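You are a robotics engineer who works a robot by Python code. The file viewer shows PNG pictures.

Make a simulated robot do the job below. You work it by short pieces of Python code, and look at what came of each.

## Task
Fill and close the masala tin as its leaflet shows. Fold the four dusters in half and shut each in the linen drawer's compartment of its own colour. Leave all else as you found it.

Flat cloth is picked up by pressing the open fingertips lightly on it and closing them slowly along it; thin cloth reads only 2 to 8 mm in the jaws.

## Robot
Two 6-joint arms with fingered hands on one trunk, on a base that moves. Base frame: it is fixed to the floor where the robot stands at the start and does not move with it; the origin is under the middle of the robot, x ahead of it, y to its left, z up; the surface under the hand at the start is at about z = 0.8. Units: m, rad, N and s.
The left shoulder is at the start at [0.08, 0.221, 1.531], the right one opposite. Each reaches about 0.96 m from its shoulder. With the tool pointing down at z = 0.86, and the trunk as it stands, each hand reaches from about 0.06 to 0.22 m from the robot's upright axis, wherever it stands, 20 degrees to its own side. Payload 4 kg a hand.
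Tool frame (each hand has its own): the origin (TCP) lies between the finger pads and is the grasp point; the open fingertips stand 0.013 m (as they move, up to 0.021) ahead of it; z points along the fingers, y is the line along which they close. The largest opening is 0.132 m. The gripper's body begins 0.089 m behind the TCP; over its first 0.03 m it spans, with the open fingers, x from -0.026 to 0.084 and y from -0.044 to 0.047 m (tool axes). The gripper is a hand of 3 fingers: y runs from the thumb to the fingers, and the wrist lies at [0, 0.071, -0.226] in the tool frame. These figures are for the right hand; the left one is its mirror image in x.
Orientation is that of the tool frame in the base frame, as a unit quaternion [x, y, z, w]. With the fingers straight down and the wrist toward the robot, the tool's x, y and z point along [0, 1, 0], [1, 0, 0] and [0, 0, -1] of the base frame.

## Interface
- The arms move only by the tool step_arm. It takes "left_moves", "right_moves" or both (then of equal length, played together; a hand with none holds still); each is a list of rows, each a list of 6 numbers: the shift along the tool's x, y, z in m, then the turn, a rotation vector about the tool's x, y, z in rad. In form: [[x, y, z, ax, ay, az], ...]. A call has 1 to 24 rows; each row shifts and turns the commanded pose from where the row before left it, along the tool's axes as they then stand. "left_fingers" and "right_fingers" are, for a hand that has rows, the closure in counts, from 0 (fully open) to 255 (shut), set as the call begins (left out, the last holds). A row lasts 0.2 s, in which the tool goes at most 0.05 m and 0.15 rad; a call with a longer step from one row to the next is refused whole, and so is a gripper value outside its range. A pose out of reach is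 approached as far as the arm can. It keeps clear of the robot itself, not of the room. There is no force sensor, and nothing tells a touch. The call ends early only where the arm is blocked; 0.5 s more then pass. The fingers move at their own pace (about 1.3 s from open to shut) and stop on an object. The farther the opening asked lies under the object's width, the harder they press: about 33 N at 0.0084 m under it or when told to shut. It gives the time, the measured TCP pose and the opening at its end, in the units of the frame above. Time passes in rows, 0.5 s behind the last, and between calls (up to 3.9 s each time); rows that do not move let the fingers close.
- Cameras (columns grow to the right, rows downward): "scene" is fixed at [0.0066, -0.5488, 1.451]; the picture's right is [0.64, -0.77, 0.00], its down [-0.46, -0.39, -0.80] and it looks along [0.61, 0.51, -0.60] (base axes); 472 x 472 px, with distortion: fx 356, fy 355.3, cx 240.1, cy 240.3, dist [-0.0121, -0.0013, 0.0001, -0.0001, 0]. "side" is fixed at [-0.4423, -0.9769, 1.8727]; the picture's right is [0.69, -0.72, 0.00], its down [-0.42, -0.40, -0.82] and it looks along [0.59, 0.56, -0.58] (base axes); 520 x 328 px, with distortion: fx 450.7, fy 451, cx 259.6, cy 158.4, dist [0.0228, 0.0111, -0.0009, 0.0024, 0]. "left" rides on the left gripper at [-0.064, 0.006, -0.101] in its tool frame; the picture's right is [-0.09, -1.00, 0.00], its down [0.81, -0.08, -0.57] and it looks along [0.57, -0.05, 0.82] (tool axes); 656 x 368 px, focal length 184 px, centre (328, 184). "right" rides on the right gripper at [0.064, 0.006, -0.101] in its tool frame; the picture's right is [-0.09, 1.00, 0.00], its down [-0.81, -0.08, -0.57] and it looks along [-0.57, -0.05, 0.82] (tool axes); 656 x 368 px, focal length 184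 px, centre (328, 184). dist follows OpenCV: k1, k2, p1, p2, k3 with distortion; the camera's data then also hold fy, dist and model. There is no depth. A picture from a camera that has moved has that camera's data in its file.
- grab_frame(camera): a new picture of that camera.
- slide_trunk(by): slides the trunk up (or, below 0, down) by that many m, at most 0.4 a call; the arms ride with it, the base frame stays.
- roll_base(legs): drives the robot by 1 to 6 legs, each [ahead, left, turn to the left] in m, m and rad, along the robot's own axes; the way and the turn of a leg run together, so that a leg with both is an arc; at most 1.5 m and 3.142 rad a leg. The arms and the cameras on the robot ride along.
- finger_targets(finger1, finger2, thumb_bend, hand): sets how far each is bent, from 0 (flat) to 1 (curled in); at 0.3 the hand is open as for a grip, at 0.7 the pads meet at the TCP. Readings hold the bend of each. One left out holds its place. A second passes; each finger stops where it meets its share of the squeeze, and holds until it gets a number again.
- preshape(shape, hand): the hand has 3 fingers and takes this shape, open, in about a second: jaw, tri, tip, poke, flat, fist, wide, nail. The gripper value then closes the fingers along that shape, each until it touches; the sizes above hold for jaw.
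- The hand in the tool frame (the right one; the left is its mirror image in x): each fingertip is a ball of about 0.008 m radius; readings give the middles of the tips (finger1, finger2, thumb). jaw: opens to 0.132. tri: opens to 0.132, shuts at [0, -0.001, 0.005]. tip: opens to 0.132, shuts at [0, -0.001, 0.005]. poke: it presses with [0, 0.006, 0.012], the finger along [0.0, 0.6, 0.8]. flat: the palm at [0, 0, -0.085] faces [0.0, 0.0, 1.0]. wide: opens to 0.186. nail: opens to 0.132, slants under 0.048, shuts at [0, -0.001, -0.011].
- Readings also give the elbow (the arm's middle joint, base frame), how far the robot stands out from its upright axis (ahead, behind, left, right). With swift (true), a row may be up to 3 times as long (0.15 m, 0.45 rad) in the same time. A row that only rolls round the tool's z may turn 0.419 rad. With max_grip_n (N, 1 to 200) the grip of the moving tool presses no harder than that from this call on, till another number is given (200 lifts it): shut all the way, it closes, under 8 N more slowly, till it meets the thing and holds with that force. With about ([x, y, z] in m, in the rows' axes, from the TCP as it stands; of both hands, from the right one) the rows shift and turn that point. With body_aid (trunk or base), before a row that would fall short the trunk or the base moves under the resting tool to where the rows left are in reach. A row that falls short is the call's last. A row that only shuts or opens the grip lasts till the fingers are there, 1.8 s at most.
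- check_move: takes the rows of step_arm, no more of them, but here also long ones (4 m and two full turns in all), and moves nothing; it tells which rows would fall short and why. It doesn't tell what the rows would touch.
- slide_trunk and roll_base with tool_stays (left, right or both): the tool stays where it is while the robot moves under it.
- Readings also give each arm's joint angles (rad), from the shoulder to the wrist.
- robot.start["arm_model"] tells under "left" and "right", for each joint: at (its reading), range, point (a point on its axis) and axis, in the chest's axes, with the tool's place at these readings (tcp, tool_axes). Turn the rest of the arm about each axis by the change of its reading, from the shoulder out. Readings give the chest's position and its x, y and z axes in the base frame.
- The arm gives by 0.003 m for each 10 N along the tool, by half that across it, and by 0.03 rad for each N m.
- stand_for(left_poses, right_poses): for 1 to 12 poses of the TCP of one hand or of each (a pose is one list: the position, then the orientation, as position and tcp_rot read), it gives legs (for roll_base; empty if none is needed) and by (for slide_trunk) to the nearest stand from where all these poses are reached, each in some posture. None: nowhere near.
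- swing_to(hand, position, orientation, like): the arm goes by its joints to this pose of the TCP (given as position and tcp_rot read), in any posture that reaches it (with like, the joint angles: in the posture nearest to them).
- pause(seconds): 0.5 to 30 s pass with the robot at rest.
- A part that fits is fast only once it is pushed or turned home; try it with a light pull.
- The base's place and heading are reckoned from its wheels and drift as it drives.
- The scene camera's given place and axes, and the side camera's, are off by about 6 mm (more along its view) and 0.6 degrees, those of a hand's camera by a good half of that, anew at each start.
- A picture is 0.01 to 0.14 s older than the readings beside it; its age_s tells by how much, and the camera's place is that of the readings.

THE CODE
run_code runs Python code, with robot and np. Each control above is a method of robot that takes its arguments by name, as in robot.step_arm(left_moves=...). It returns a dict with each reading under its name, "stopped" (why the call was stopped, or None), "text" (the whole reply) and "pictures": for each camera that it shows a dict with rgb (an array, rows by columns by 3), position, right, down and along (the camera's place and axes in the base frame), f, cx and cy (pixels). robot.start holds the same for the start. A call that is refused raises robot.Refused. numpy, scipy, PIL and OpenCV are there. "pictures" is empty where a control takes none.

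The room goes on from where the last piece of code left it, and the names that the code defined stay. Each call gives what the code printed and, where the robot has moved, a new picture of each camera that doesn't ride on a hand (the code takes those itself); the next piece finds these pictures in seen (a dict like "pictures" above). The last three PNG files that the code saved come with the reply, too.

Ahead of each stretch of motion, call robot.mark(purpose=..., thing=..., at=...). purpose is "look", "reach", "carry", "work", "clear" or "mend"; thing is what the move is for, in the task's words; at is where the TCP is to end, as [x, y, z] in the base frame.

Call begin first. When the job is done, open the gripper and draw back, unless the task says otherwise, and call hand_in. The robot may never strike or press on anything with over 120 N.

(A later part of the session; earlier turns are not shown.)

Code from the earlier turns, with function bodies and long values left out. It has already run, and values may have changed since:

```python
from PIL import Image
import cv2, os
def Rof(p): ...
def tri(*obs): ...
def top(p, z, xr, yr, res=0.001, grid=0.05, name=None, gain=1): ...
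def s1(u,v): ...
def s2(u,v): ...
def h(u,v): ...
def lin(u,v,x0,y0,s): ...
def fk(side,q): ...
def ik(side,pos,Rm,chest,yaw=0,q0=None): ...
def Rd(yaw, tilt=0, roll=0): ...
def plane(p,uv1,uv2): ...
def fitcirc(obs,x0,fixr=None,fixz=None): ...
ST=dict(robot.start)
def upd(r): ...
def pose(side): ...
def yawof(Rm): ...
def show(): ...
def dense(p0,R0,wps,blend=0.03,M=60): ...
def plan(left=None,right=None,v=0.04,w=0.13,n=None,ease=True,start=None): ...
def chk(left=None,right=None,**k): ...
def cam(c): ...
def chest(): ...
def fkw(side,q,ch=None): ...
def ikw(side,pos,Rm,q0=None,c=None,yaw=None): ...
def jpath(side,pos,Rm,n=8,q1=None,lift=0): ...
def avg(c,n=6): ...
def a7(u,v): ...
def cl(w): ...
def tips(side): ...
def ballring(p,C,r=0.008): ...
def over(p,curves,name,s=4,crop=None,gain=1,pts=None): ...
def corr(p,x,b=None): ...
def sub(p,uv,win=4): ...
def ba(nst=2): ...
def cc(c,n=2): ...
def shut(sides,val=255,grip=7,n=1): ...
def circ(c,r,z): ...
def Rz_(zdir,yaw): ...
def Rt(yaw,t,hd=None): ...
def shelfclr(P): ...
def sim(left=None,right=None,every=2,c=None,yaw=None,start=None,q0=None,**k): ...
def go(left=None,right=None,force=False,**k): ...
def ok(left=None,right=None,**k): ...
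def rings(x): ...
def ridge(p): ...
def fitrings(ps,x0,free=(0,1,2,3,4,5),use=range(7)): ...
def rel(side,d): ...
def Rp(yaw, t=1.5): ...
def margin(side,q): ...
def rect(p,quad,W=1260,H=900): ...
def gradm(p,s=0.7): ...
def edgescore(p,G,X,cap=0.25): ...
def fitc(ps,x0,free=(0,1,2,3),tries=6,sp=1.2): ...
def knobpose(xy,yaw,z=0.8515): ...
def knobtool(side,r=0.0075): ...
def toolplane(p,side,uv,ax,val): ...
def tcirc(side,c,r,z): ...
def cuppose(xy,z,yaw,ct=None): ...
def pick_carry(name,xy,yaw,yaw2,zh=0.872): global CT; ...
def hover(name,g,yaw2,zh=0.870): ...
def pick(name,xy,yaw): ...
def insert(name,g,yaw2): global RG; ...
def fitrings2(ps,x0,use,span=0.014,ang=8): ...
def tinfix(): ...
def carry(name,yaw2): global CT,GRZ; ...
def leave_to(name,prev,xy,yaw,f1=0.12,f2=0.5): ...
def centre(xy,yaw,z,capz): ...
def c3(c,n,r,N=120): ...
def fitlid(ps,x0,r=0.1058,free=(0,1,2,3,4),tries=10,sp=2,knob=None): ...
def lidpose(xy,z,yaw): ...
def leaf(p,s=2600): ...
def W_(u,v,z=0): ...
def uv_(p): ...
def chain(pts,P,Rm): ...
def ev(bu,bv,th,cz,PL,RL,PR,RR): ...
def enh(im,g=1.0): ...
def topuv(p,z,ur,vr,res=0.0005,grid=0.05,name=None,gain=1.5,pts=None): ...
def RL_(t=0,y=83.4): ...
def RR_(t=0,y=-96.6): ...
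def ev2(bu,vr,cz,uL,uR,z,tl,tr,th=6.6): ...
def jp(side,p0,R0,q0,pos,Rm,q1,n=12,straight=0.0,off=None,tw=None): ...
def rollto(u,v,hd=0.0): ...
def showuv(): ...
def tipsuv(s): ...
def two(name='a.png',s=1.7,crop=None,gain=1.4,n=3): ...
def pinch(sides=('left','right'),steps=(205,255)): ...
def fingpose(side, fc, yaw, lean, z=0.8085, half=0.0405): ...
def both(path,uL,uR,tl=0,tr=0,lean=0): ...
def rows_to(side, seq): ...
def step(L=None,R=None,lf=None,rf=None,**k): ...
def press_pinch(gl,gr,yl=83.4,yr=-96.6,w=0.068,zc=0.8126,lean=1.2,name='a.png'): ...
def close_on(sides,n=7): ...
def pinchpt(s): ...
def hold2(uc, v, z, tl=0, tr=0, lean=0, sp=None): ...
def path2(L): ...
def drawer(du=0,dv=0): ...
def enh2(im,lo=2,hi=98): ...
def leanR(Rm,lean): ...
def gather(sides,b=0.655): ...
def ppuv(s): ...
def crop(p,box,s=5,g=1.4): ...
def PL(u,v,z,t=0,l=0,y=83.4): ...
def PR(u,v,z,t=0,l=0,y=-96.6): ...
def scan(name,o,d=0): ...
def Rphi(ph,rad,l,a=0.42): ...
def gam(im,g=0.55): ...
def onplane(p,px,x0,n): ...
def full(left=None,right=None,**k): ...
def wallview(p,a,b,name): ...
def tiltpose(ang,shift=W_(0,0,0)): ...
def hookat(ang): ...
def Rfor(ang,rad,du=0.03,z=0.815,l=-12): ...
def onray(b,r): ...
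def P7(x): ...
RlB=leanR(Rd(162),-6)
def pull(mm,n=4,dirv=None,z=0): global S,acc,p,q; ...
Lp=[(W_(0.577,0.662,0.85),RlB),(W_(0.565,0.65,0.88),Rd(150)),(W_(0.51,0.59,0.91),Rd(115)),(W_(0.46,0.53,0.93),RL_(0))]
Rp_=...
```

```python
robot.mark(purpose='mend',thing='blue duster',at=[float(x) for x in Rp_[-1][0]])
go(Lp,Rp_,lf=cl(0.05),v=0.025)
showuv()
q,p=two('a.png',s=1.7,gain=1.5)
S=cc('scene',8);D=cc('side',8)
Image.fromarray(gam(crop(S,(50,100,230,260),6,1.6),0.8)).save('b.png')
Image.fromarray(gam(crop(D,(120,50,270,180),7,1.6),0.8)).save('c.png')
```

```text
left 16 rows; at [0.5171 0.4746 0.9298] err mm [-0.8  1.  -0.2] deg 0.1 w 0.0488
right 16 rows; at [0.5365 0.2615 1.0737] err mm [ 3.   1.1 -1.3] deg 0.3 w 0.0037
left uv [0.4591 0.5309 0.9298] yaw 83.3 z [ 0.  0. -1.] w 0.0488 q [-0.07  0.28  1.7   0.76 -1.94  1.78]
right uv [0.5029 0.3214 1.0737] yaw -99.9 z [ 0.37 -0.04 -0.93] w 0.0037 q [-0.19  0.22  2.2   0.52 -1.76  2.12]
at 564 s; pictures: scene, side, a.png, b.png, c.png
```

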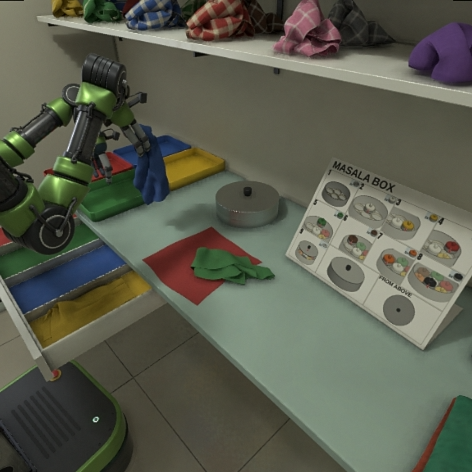

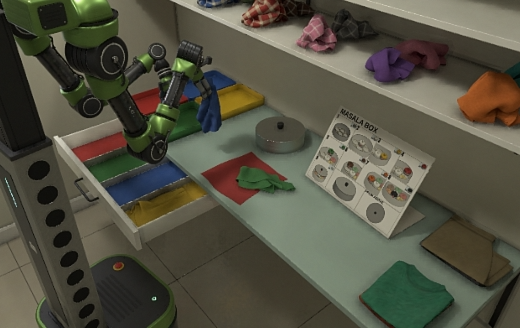

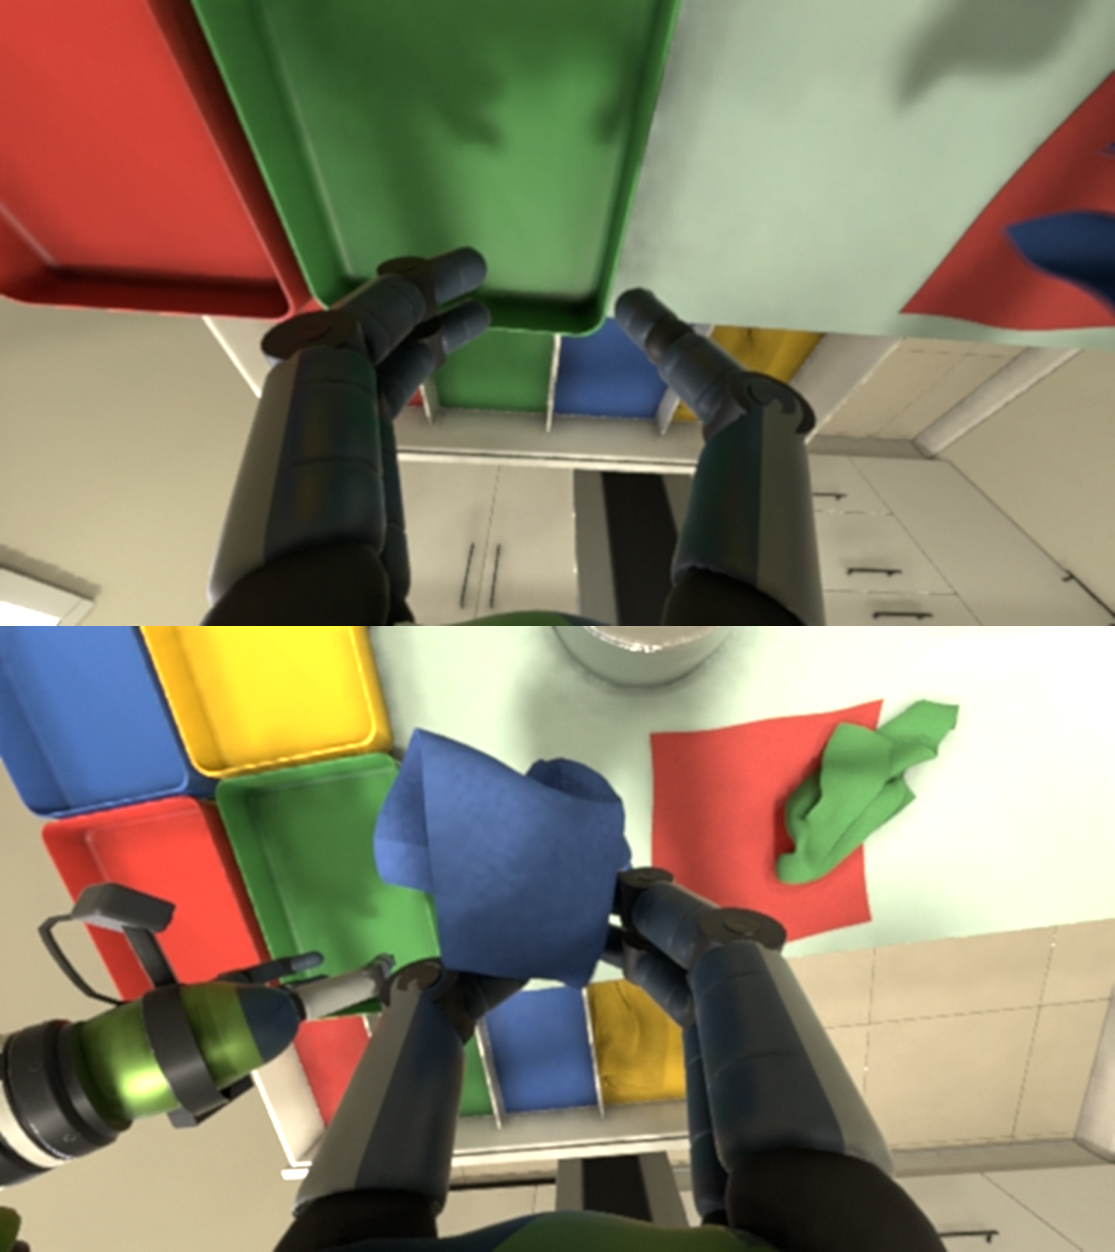

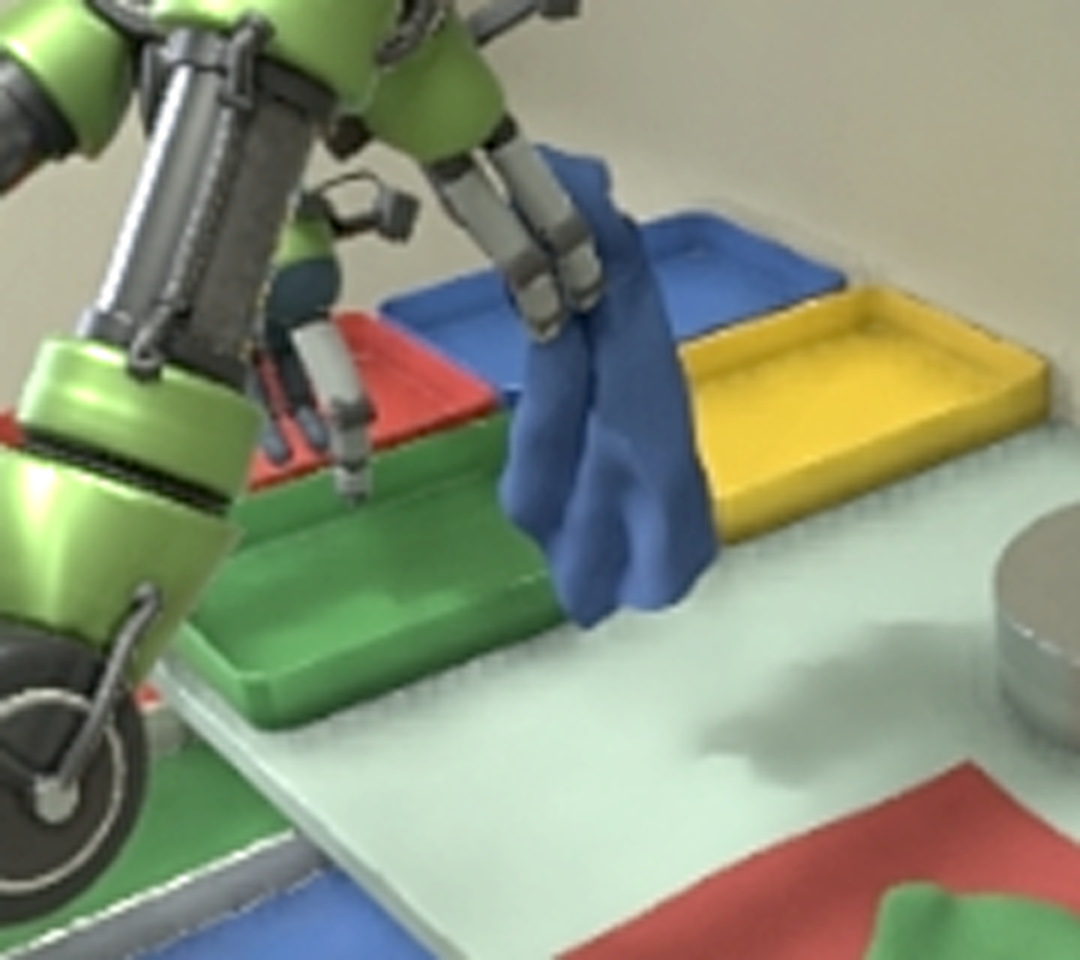

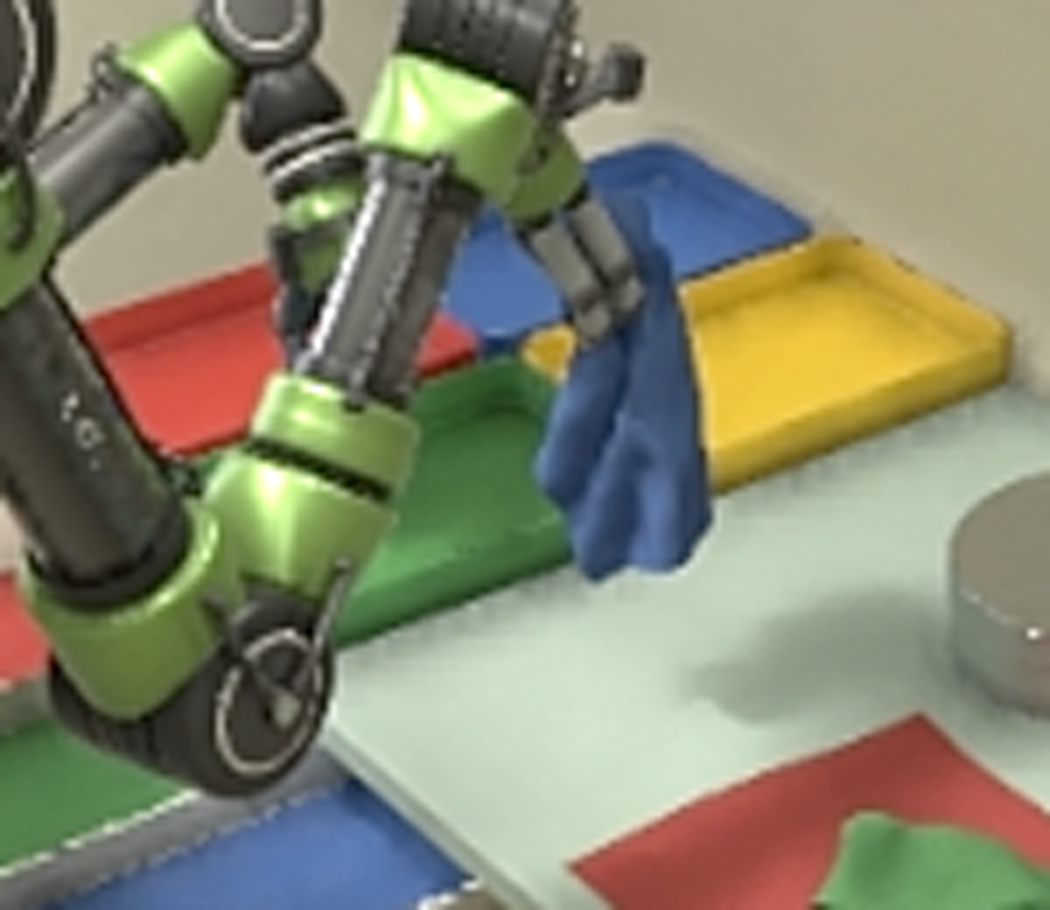

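```python
robot.mark(purpose='carry',thing='blue duster',at=[float(x) for x in W_(0.514,-0.29,1.07)])
rollto(-0.045,-0.28,ST['robot x, y, heading'][2])
showuv()
Rp_=[(W_(0.515,-0.27,1.0),Rt(-98,16,-6.6)),(W_(0.515,-0.31,0.945),Rt(-97,10,-6.6)),(W_(0.515,-0.375,0.875),Rt(-96.6,4,-6.6)),(W_(0.515,-0.43,0.835),RR_(0))]
print(ok(None,Rp_,v=0.02))
S=cc('scene',6);Image.fromarray(gam(over(S,[],None,2.2,None,1.3),0.9)).save('b.png')
```

```text
base uv [-0.043  -0.2742] 0.043 None t 567.5
left uv [ 0.472  -0.0746  0.9311] yaw 83.5 z [-0.  0. -1.] w 0.0488 q [-0.07  0.28  1.7   0.76 -1.94  1.78]
right uv [ 0.5141 -0.2845  1.0734] yaw -99.9 z [ 0.37 -0.04 -0.93] w 0.0037 q [-0.19  0.23  2.2   0.52 -1.76  2.12]
every row is in reach
at 571 s; pictures: scene, side, b.png
```

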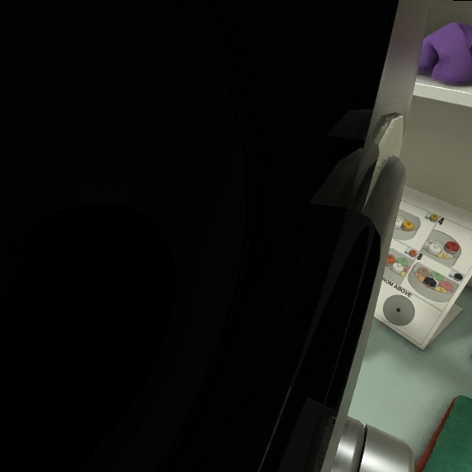

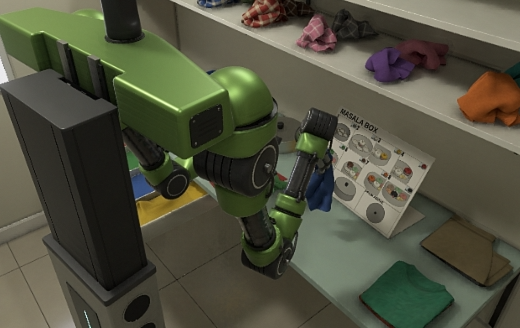

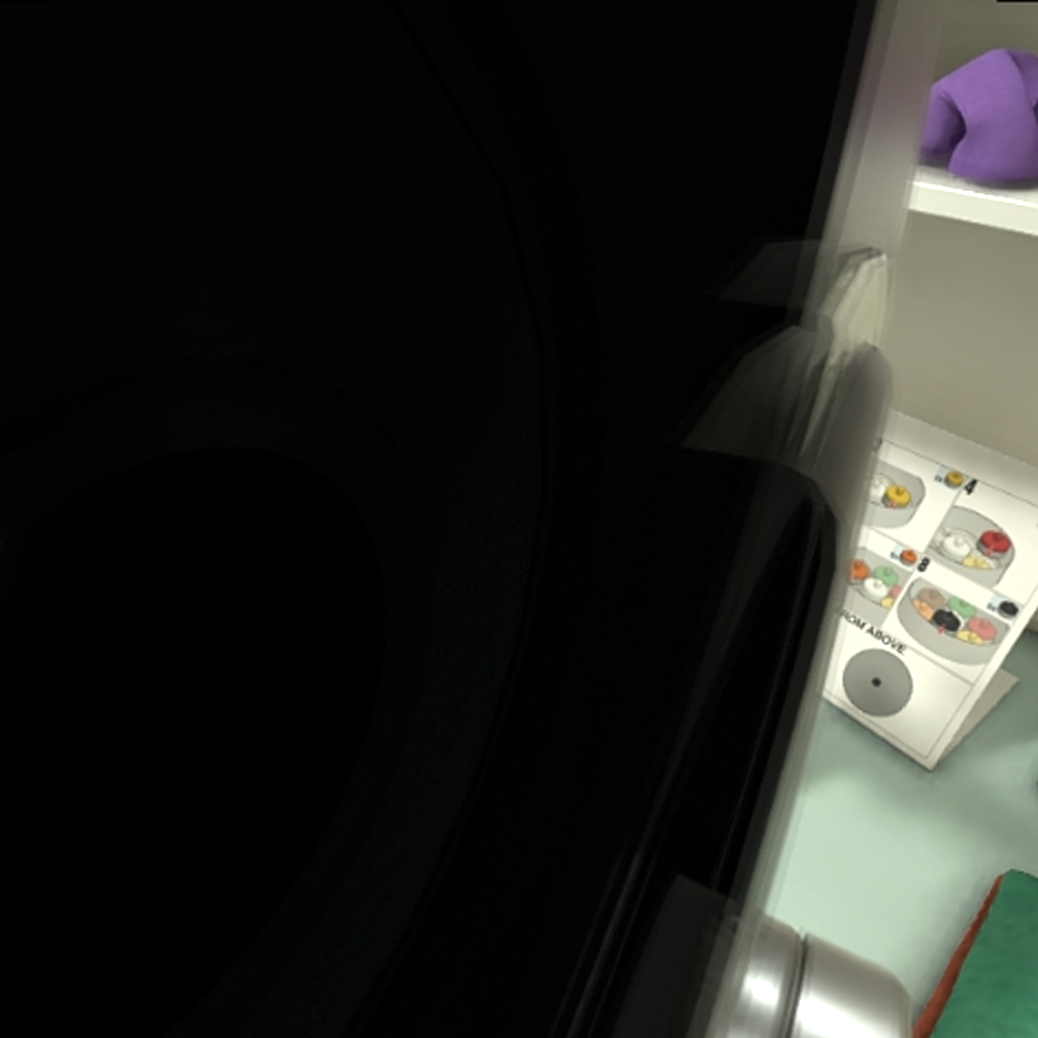

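```python
Lp=[(W_(0.475,-0.09,0.94),RL_(2)),(W_(0.48,-0.13,0.95),RL_(5)),(W_(0.487,-0.19,0.95),RL_(8)),(W_(0.49,-0.25,0.945),RL_(10))]
print(ok(Lp,Rp_,v=0.02))
robot.mark(purpose='mend',thing='blue duster',at=[float(x) for x in Rp_[-1][0]])
go(Lp,Rp_,v=0.02)
showuv()
q,p=two('a.png',s=1.7,gain=1.5)
Image.fromarray(gam(topuv(q,0.81,(0.36,0.68),(-0.52,-0.16),res=0.0004,gain=1.5),0.75)).save('b.png')
```

```text
every row is in reach
left 17 rows; at [ 0.4581 -0.3022  0.9431] err mm [ 0.1  2.5 -1.9] deg 0.4 w 0.0488
right 17 rows; at [ 0.4634 -0.4844  0.8366] err mm [1.2 1.9 1.6] deg 0.3 w 0.0035
left uv [ 0.4898 -0.2475  0.9431] yaw 83.6 z [ 0.18 -0.02 -0.98] w 0.0488 q [-0.45  0.27  1.74  0.61 -1.61  1.95]
right uv [ 0.516  -0.4279  0.8366] yaw -96.4 z [-0. -0. -1.] w 0.0035 q [ 0.2   0.16  1.59  0.7  -1.73  1.65]
at 584 s; pictures: scene, side, a.png, b.png
```

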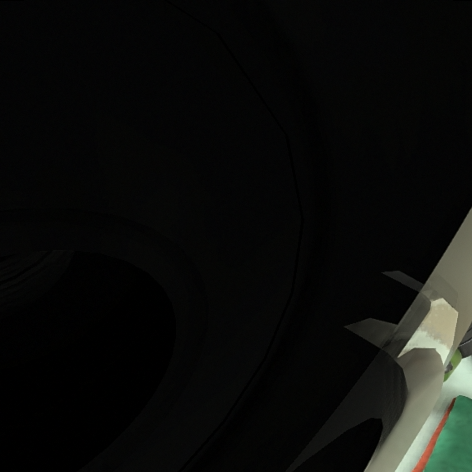

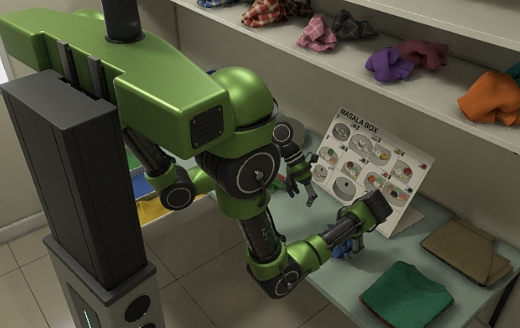

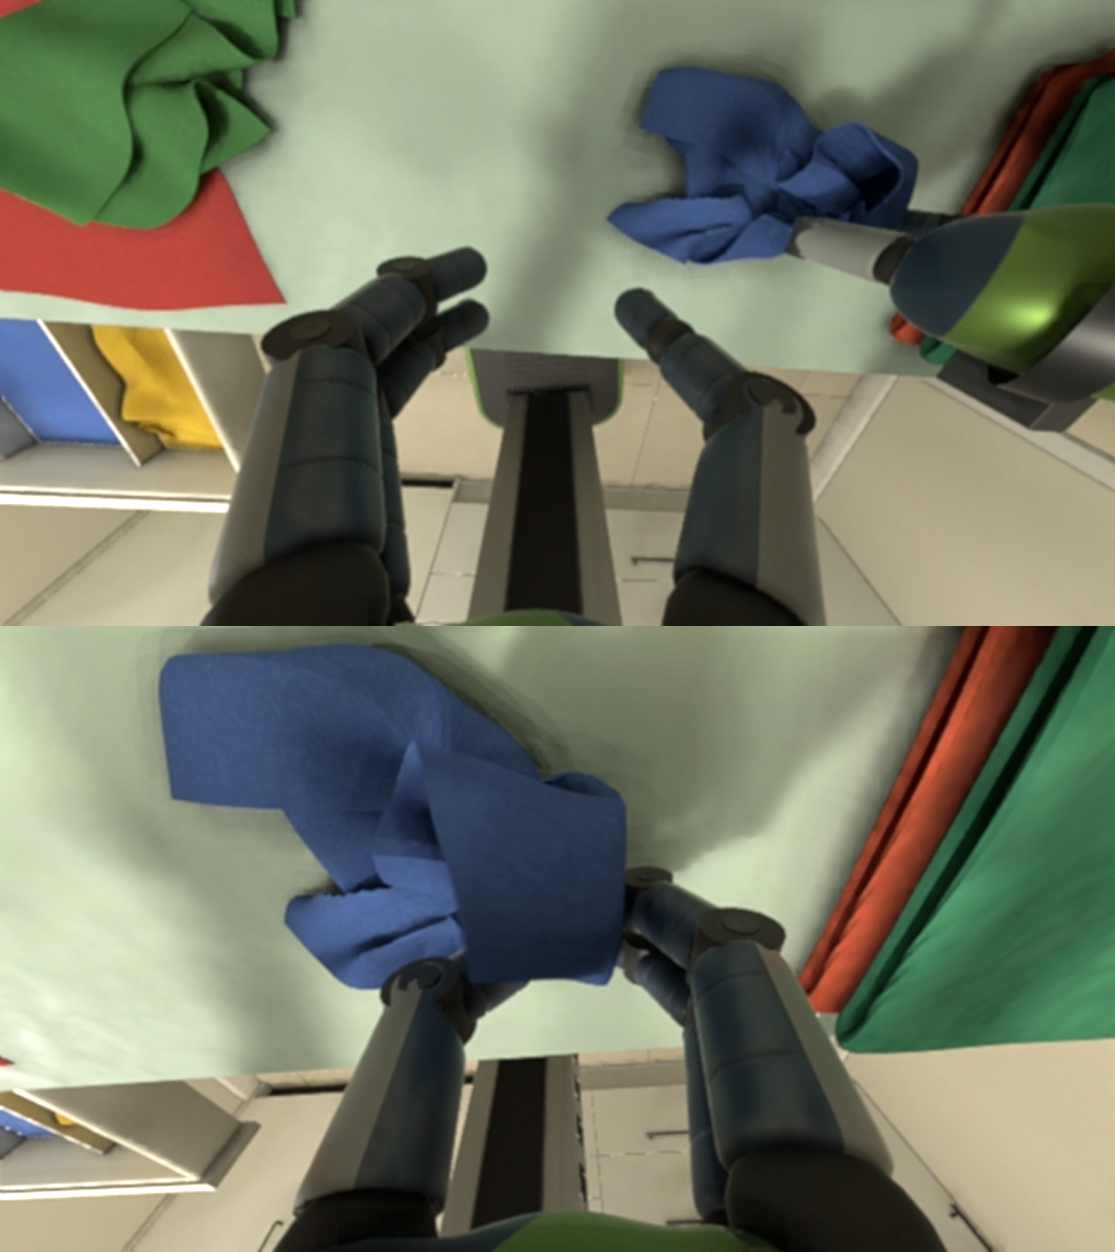

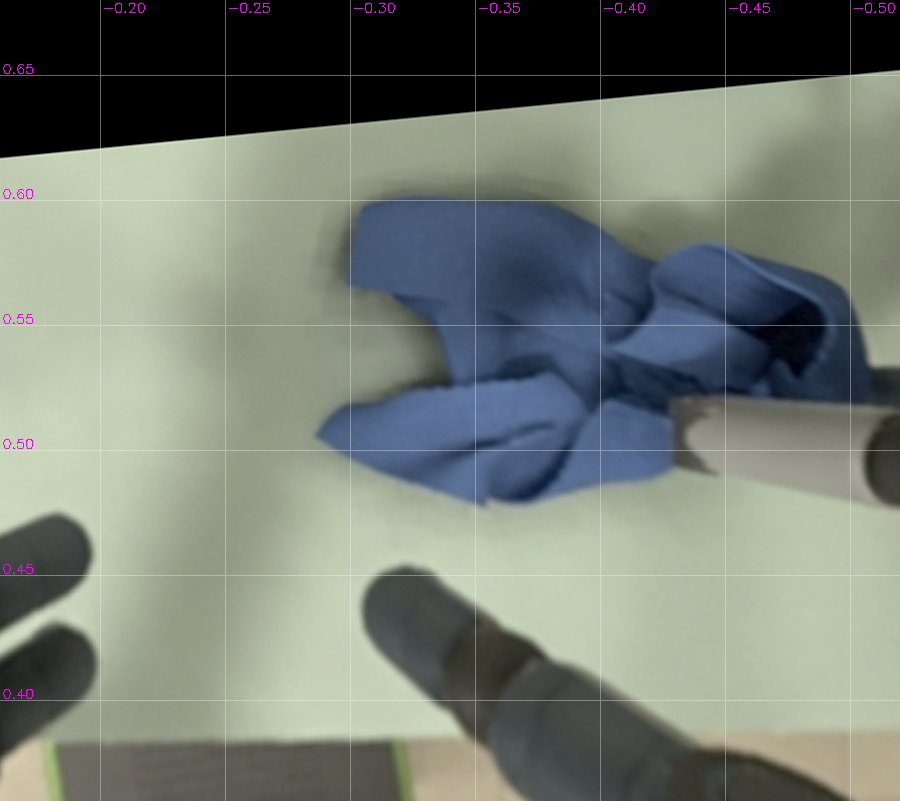

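```python
robot.mark(purpose='mend',thing='blue duster',at=[float(x) for x in W_(0.52,-0.43,0.93)])
go(None,[(W_(0.516,-0.428,0.837),RR_(0)),(W_(0.516,-0.428,0.84),RR_(0)),(W_(0.513,-0.432,0.86),RR_(2)),(W_(0.51,-0.435,0.93),RR_(10))],rf=cl(0.075),v=0.012)
showuv()
q,p=cc('left',8),cc('right',8)
Image.fromarray(np.vstack([gam(crop(q,(330,10,590,190),4,1.7),0.75),gam(crop(p,(150,0,410,180),4,1.5),0.75)])).save('a.png')
Image.fromarray(np.hstack([gam(topuv(x,0.81,(0.42,0.66),(-0.52,-0.25),res=0.0004,gain=1.5),0.75) for x in(q,p)])).save('b.png')
```

```text
right 10 rows; at [ 0.4554 -0.4916  0.9302] err mm [-1.2 -0.9  0.2] deg 0.2 w 0.0769
left uv [ 0.4898 -0.2475  0.9431] yaw 83.6 z [ 0.18 -0.02 -0.98] w 0.0488 q [-0.45  0.27  1.74  0.61 -1.61  1.95]
right uv [ 0.5089 -0.436   0.9302] yaw -96.4 z [ 0.17 -0.02 -0.98] w 0.0769 q [ 0.23  0.09  1.94  0.74 -1.83  1.71]
at 587 s; pictures: scene, side, a.png, b.png
```

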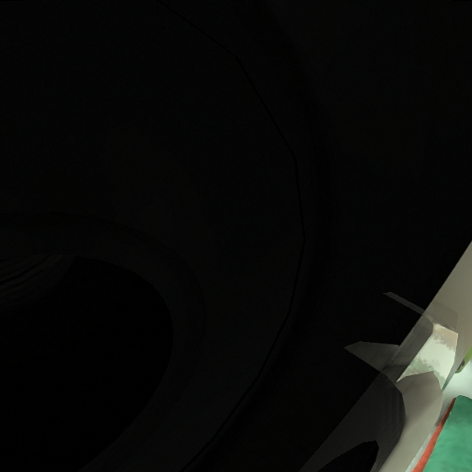

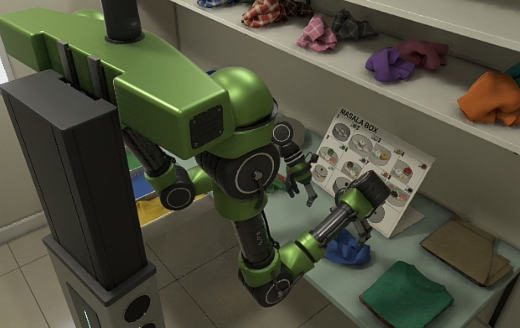

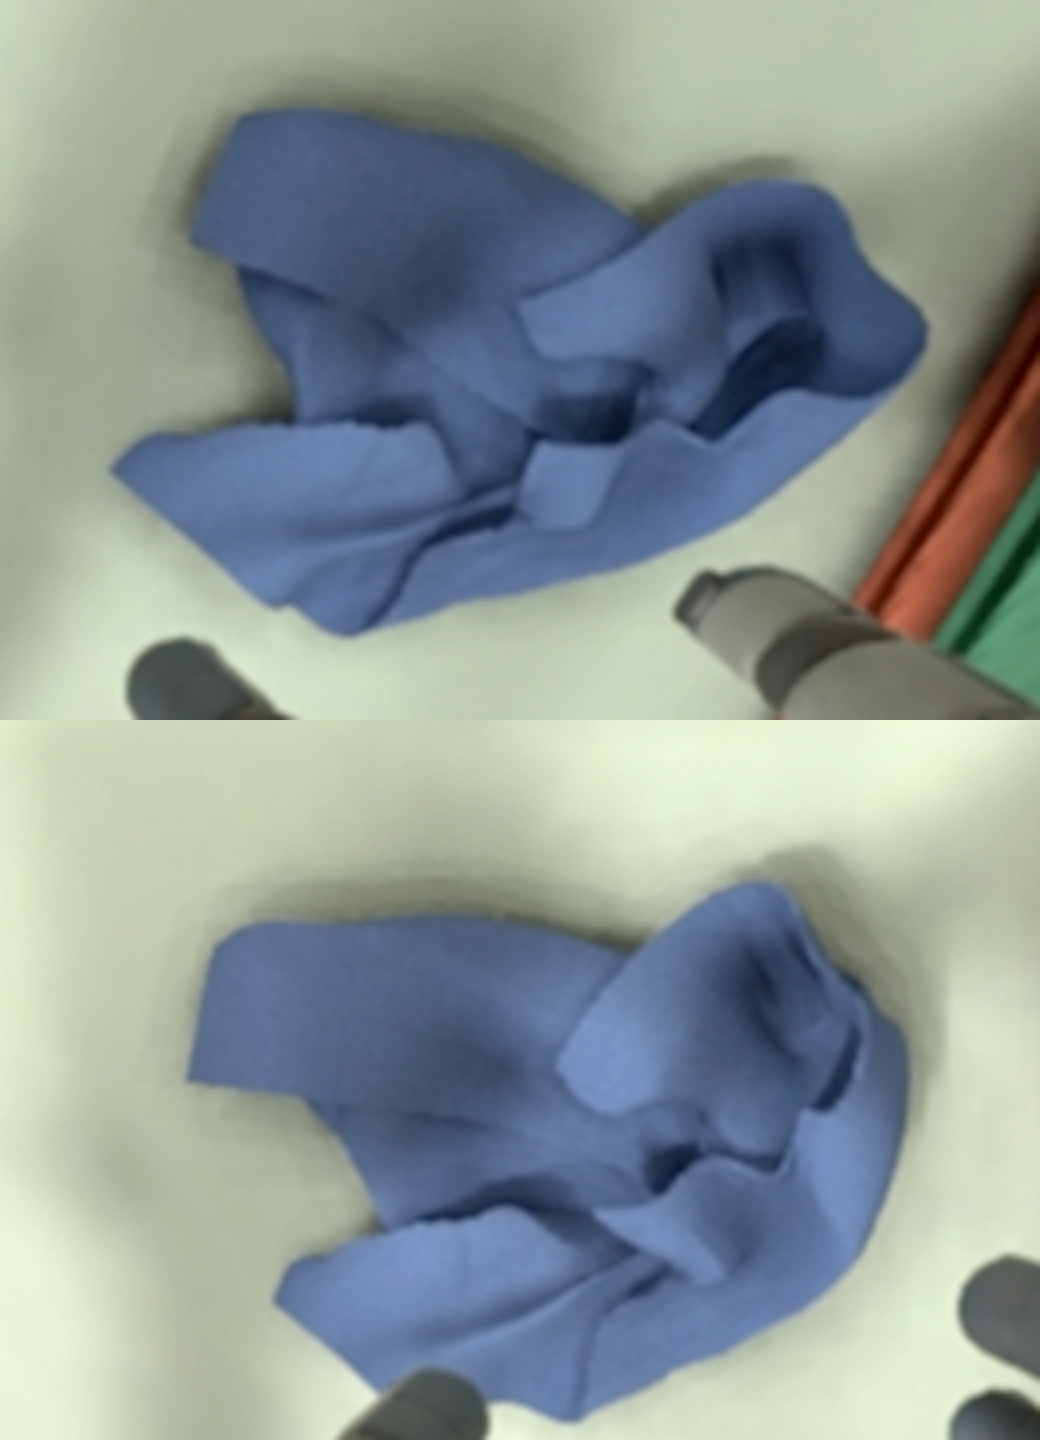

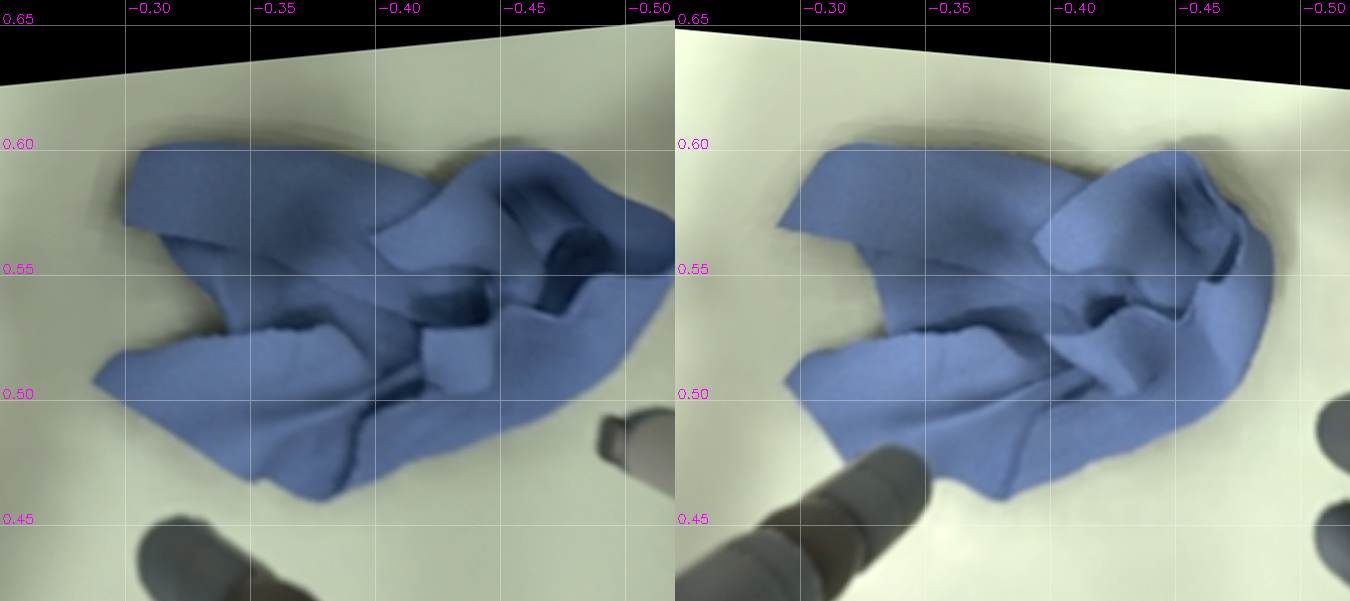

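```python
showuv()
q,p=cc('left',4),cc('right',4)
Image.fromarray(np.vstack([over(q,[],None,2,None,1.4),over(p,[],None,2,None,1.4)])).save('a.png')
a=topuv(q,0.808,(0.38,0.70),(-0.56,-0.2),res=0.0005,gain=1.6)
b=topuv(p,0.808,(0.38,0.70),(-0.56,-0.2),res=0.0005,gain=1.6)
Image.fromarray(np.hstack([a,b])).save('b.png')
s=cc('side',4)
Image.fromarray(over(s,[],None,2.5,None,1.2)).save('c.png')
print(q['position'],uv_(q['position']),uv_(p['position']))
```

```text
left uv [ 0.4898 -0.2475  0.9431] yaw 83.6 z [ 0.18 -0.02 -0.98] w 0.0488 q [-0.45  0.27  1.74  0.61 -1.61  1.95]
right uv [ 0.5089 -0.436   0.9302] yaw -96.4 z [ 0.17 -0.02 -0.98] w 0.0769 q [ 0.23  0.09  1.94  0.74 -1.83  1.71]
[ 0.5058 -0.3051  1.0511] [ 0.5375 -0.245   1.0511] [ 0.5494 -0.4383  1.0369]
at 587 s; pictures: a.png, b.png, c.png
```

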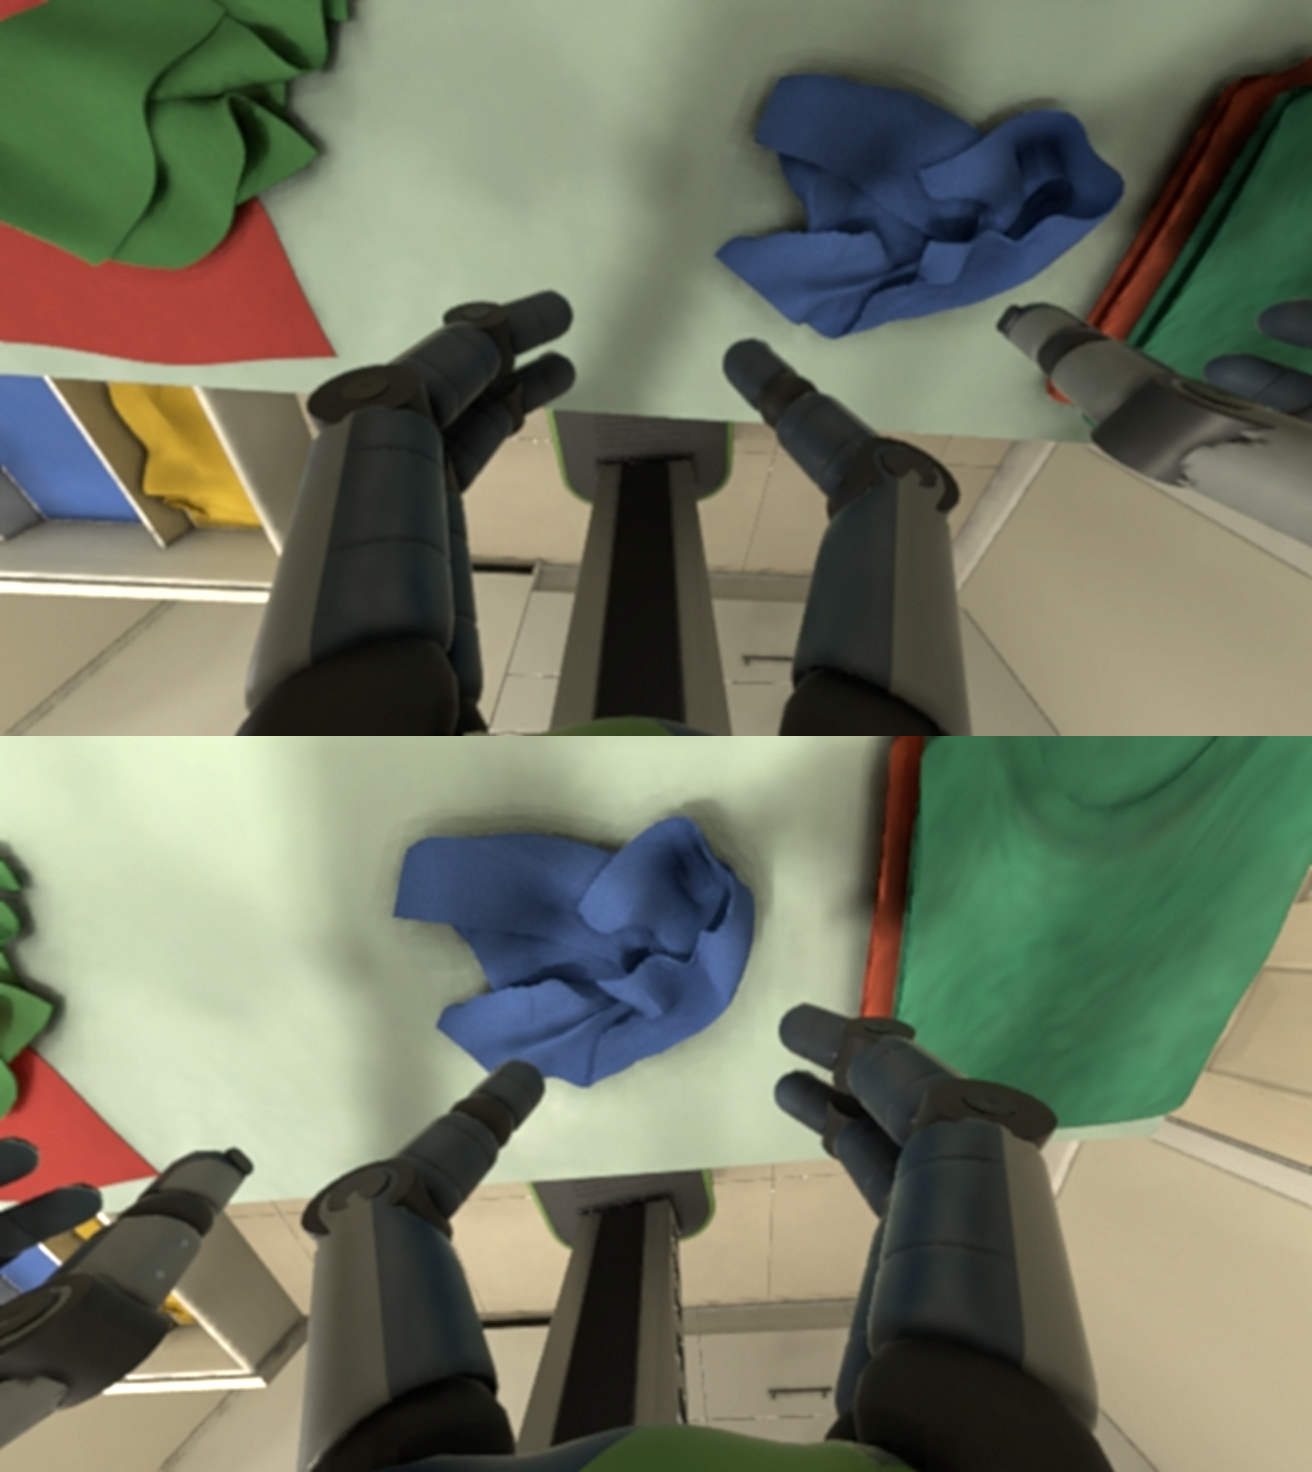

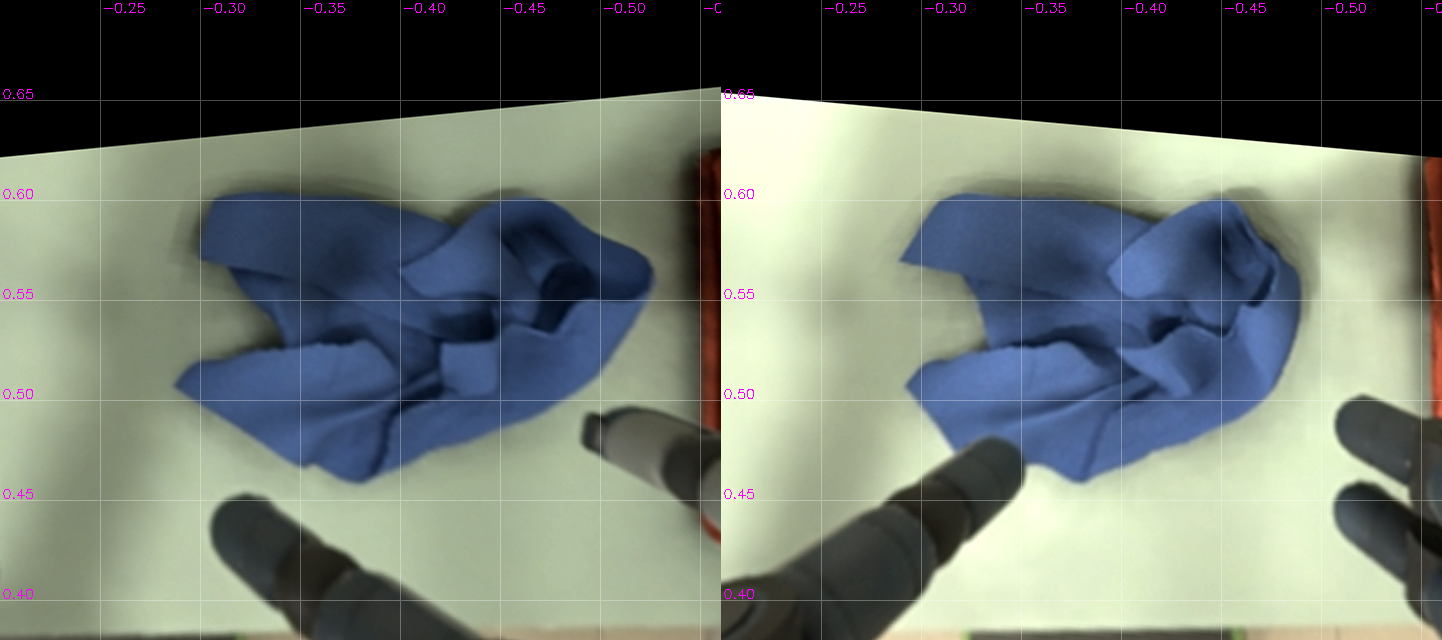

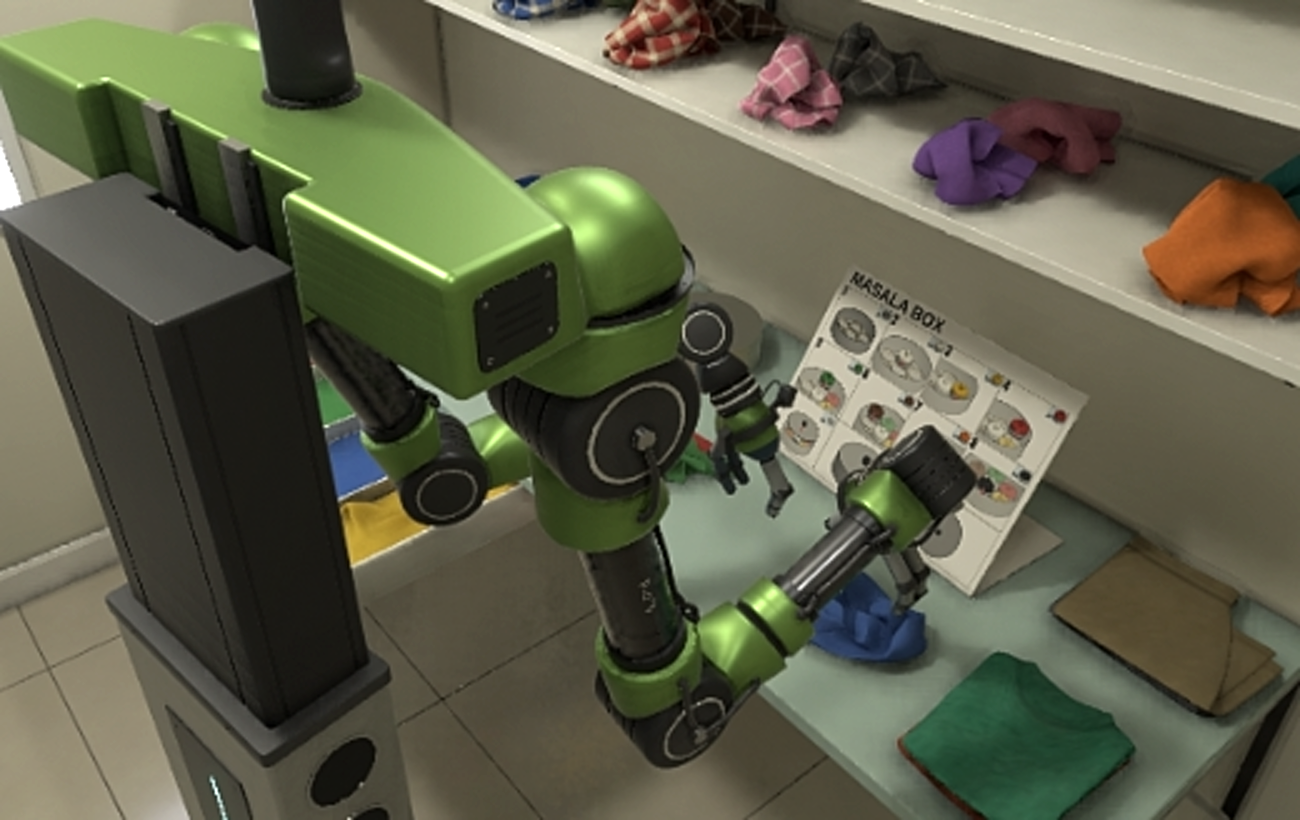

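```python
q,p=cc('left',6),cc('right',6)
def zoom(p,box,s=6,g=2.0,gm=0.8):
    x0,y0,x1,y1=box;im=p['rgb'][y0:y1,x0:x1]
    im=cv2.resize(im,None,fx=s,fy=s,interpolation=cv2.INTER_LANCZOS4).astype(float)
    bl=cv2.GaussianBlur(im,(0,0),s*1.2);im=im+0.8*(im-bl)
    im=np.clip(im*g,0,255);im=(255*(im/255)**gm).astype(np.uint8)
    for x in range((x0//20+1)*20,x1,20): cv2.putText(im,str(x),(int((x-x0+.5)*s)-12,12),0,0.4,(255,0,255),1);cv2.line(im,(int((x-x0+.5)*s),14),(int((x-x0+.5)*s),22),(255,0,255),1)
    for y in range((y0//20+1)*20,y1,20): cv2.putText(im,str(y),(10,int((y-y0+.5)*s)+4),0,0.4,(255,0,255),1);cv2.line(im,(0,int((y-y0+.5)*s)),(8,int((y-y0+.5)*s)),(255,0,255),1)
    return im
Image.fromarray(zoom(q,(345,25,575,180),6,1.8)).save('a.png')
Image.fromarray(zoom(p,(185,30,390,185),6,1.5)).save('b.png')
```

```text
at 587 s; pictures: a.png, b.png
```

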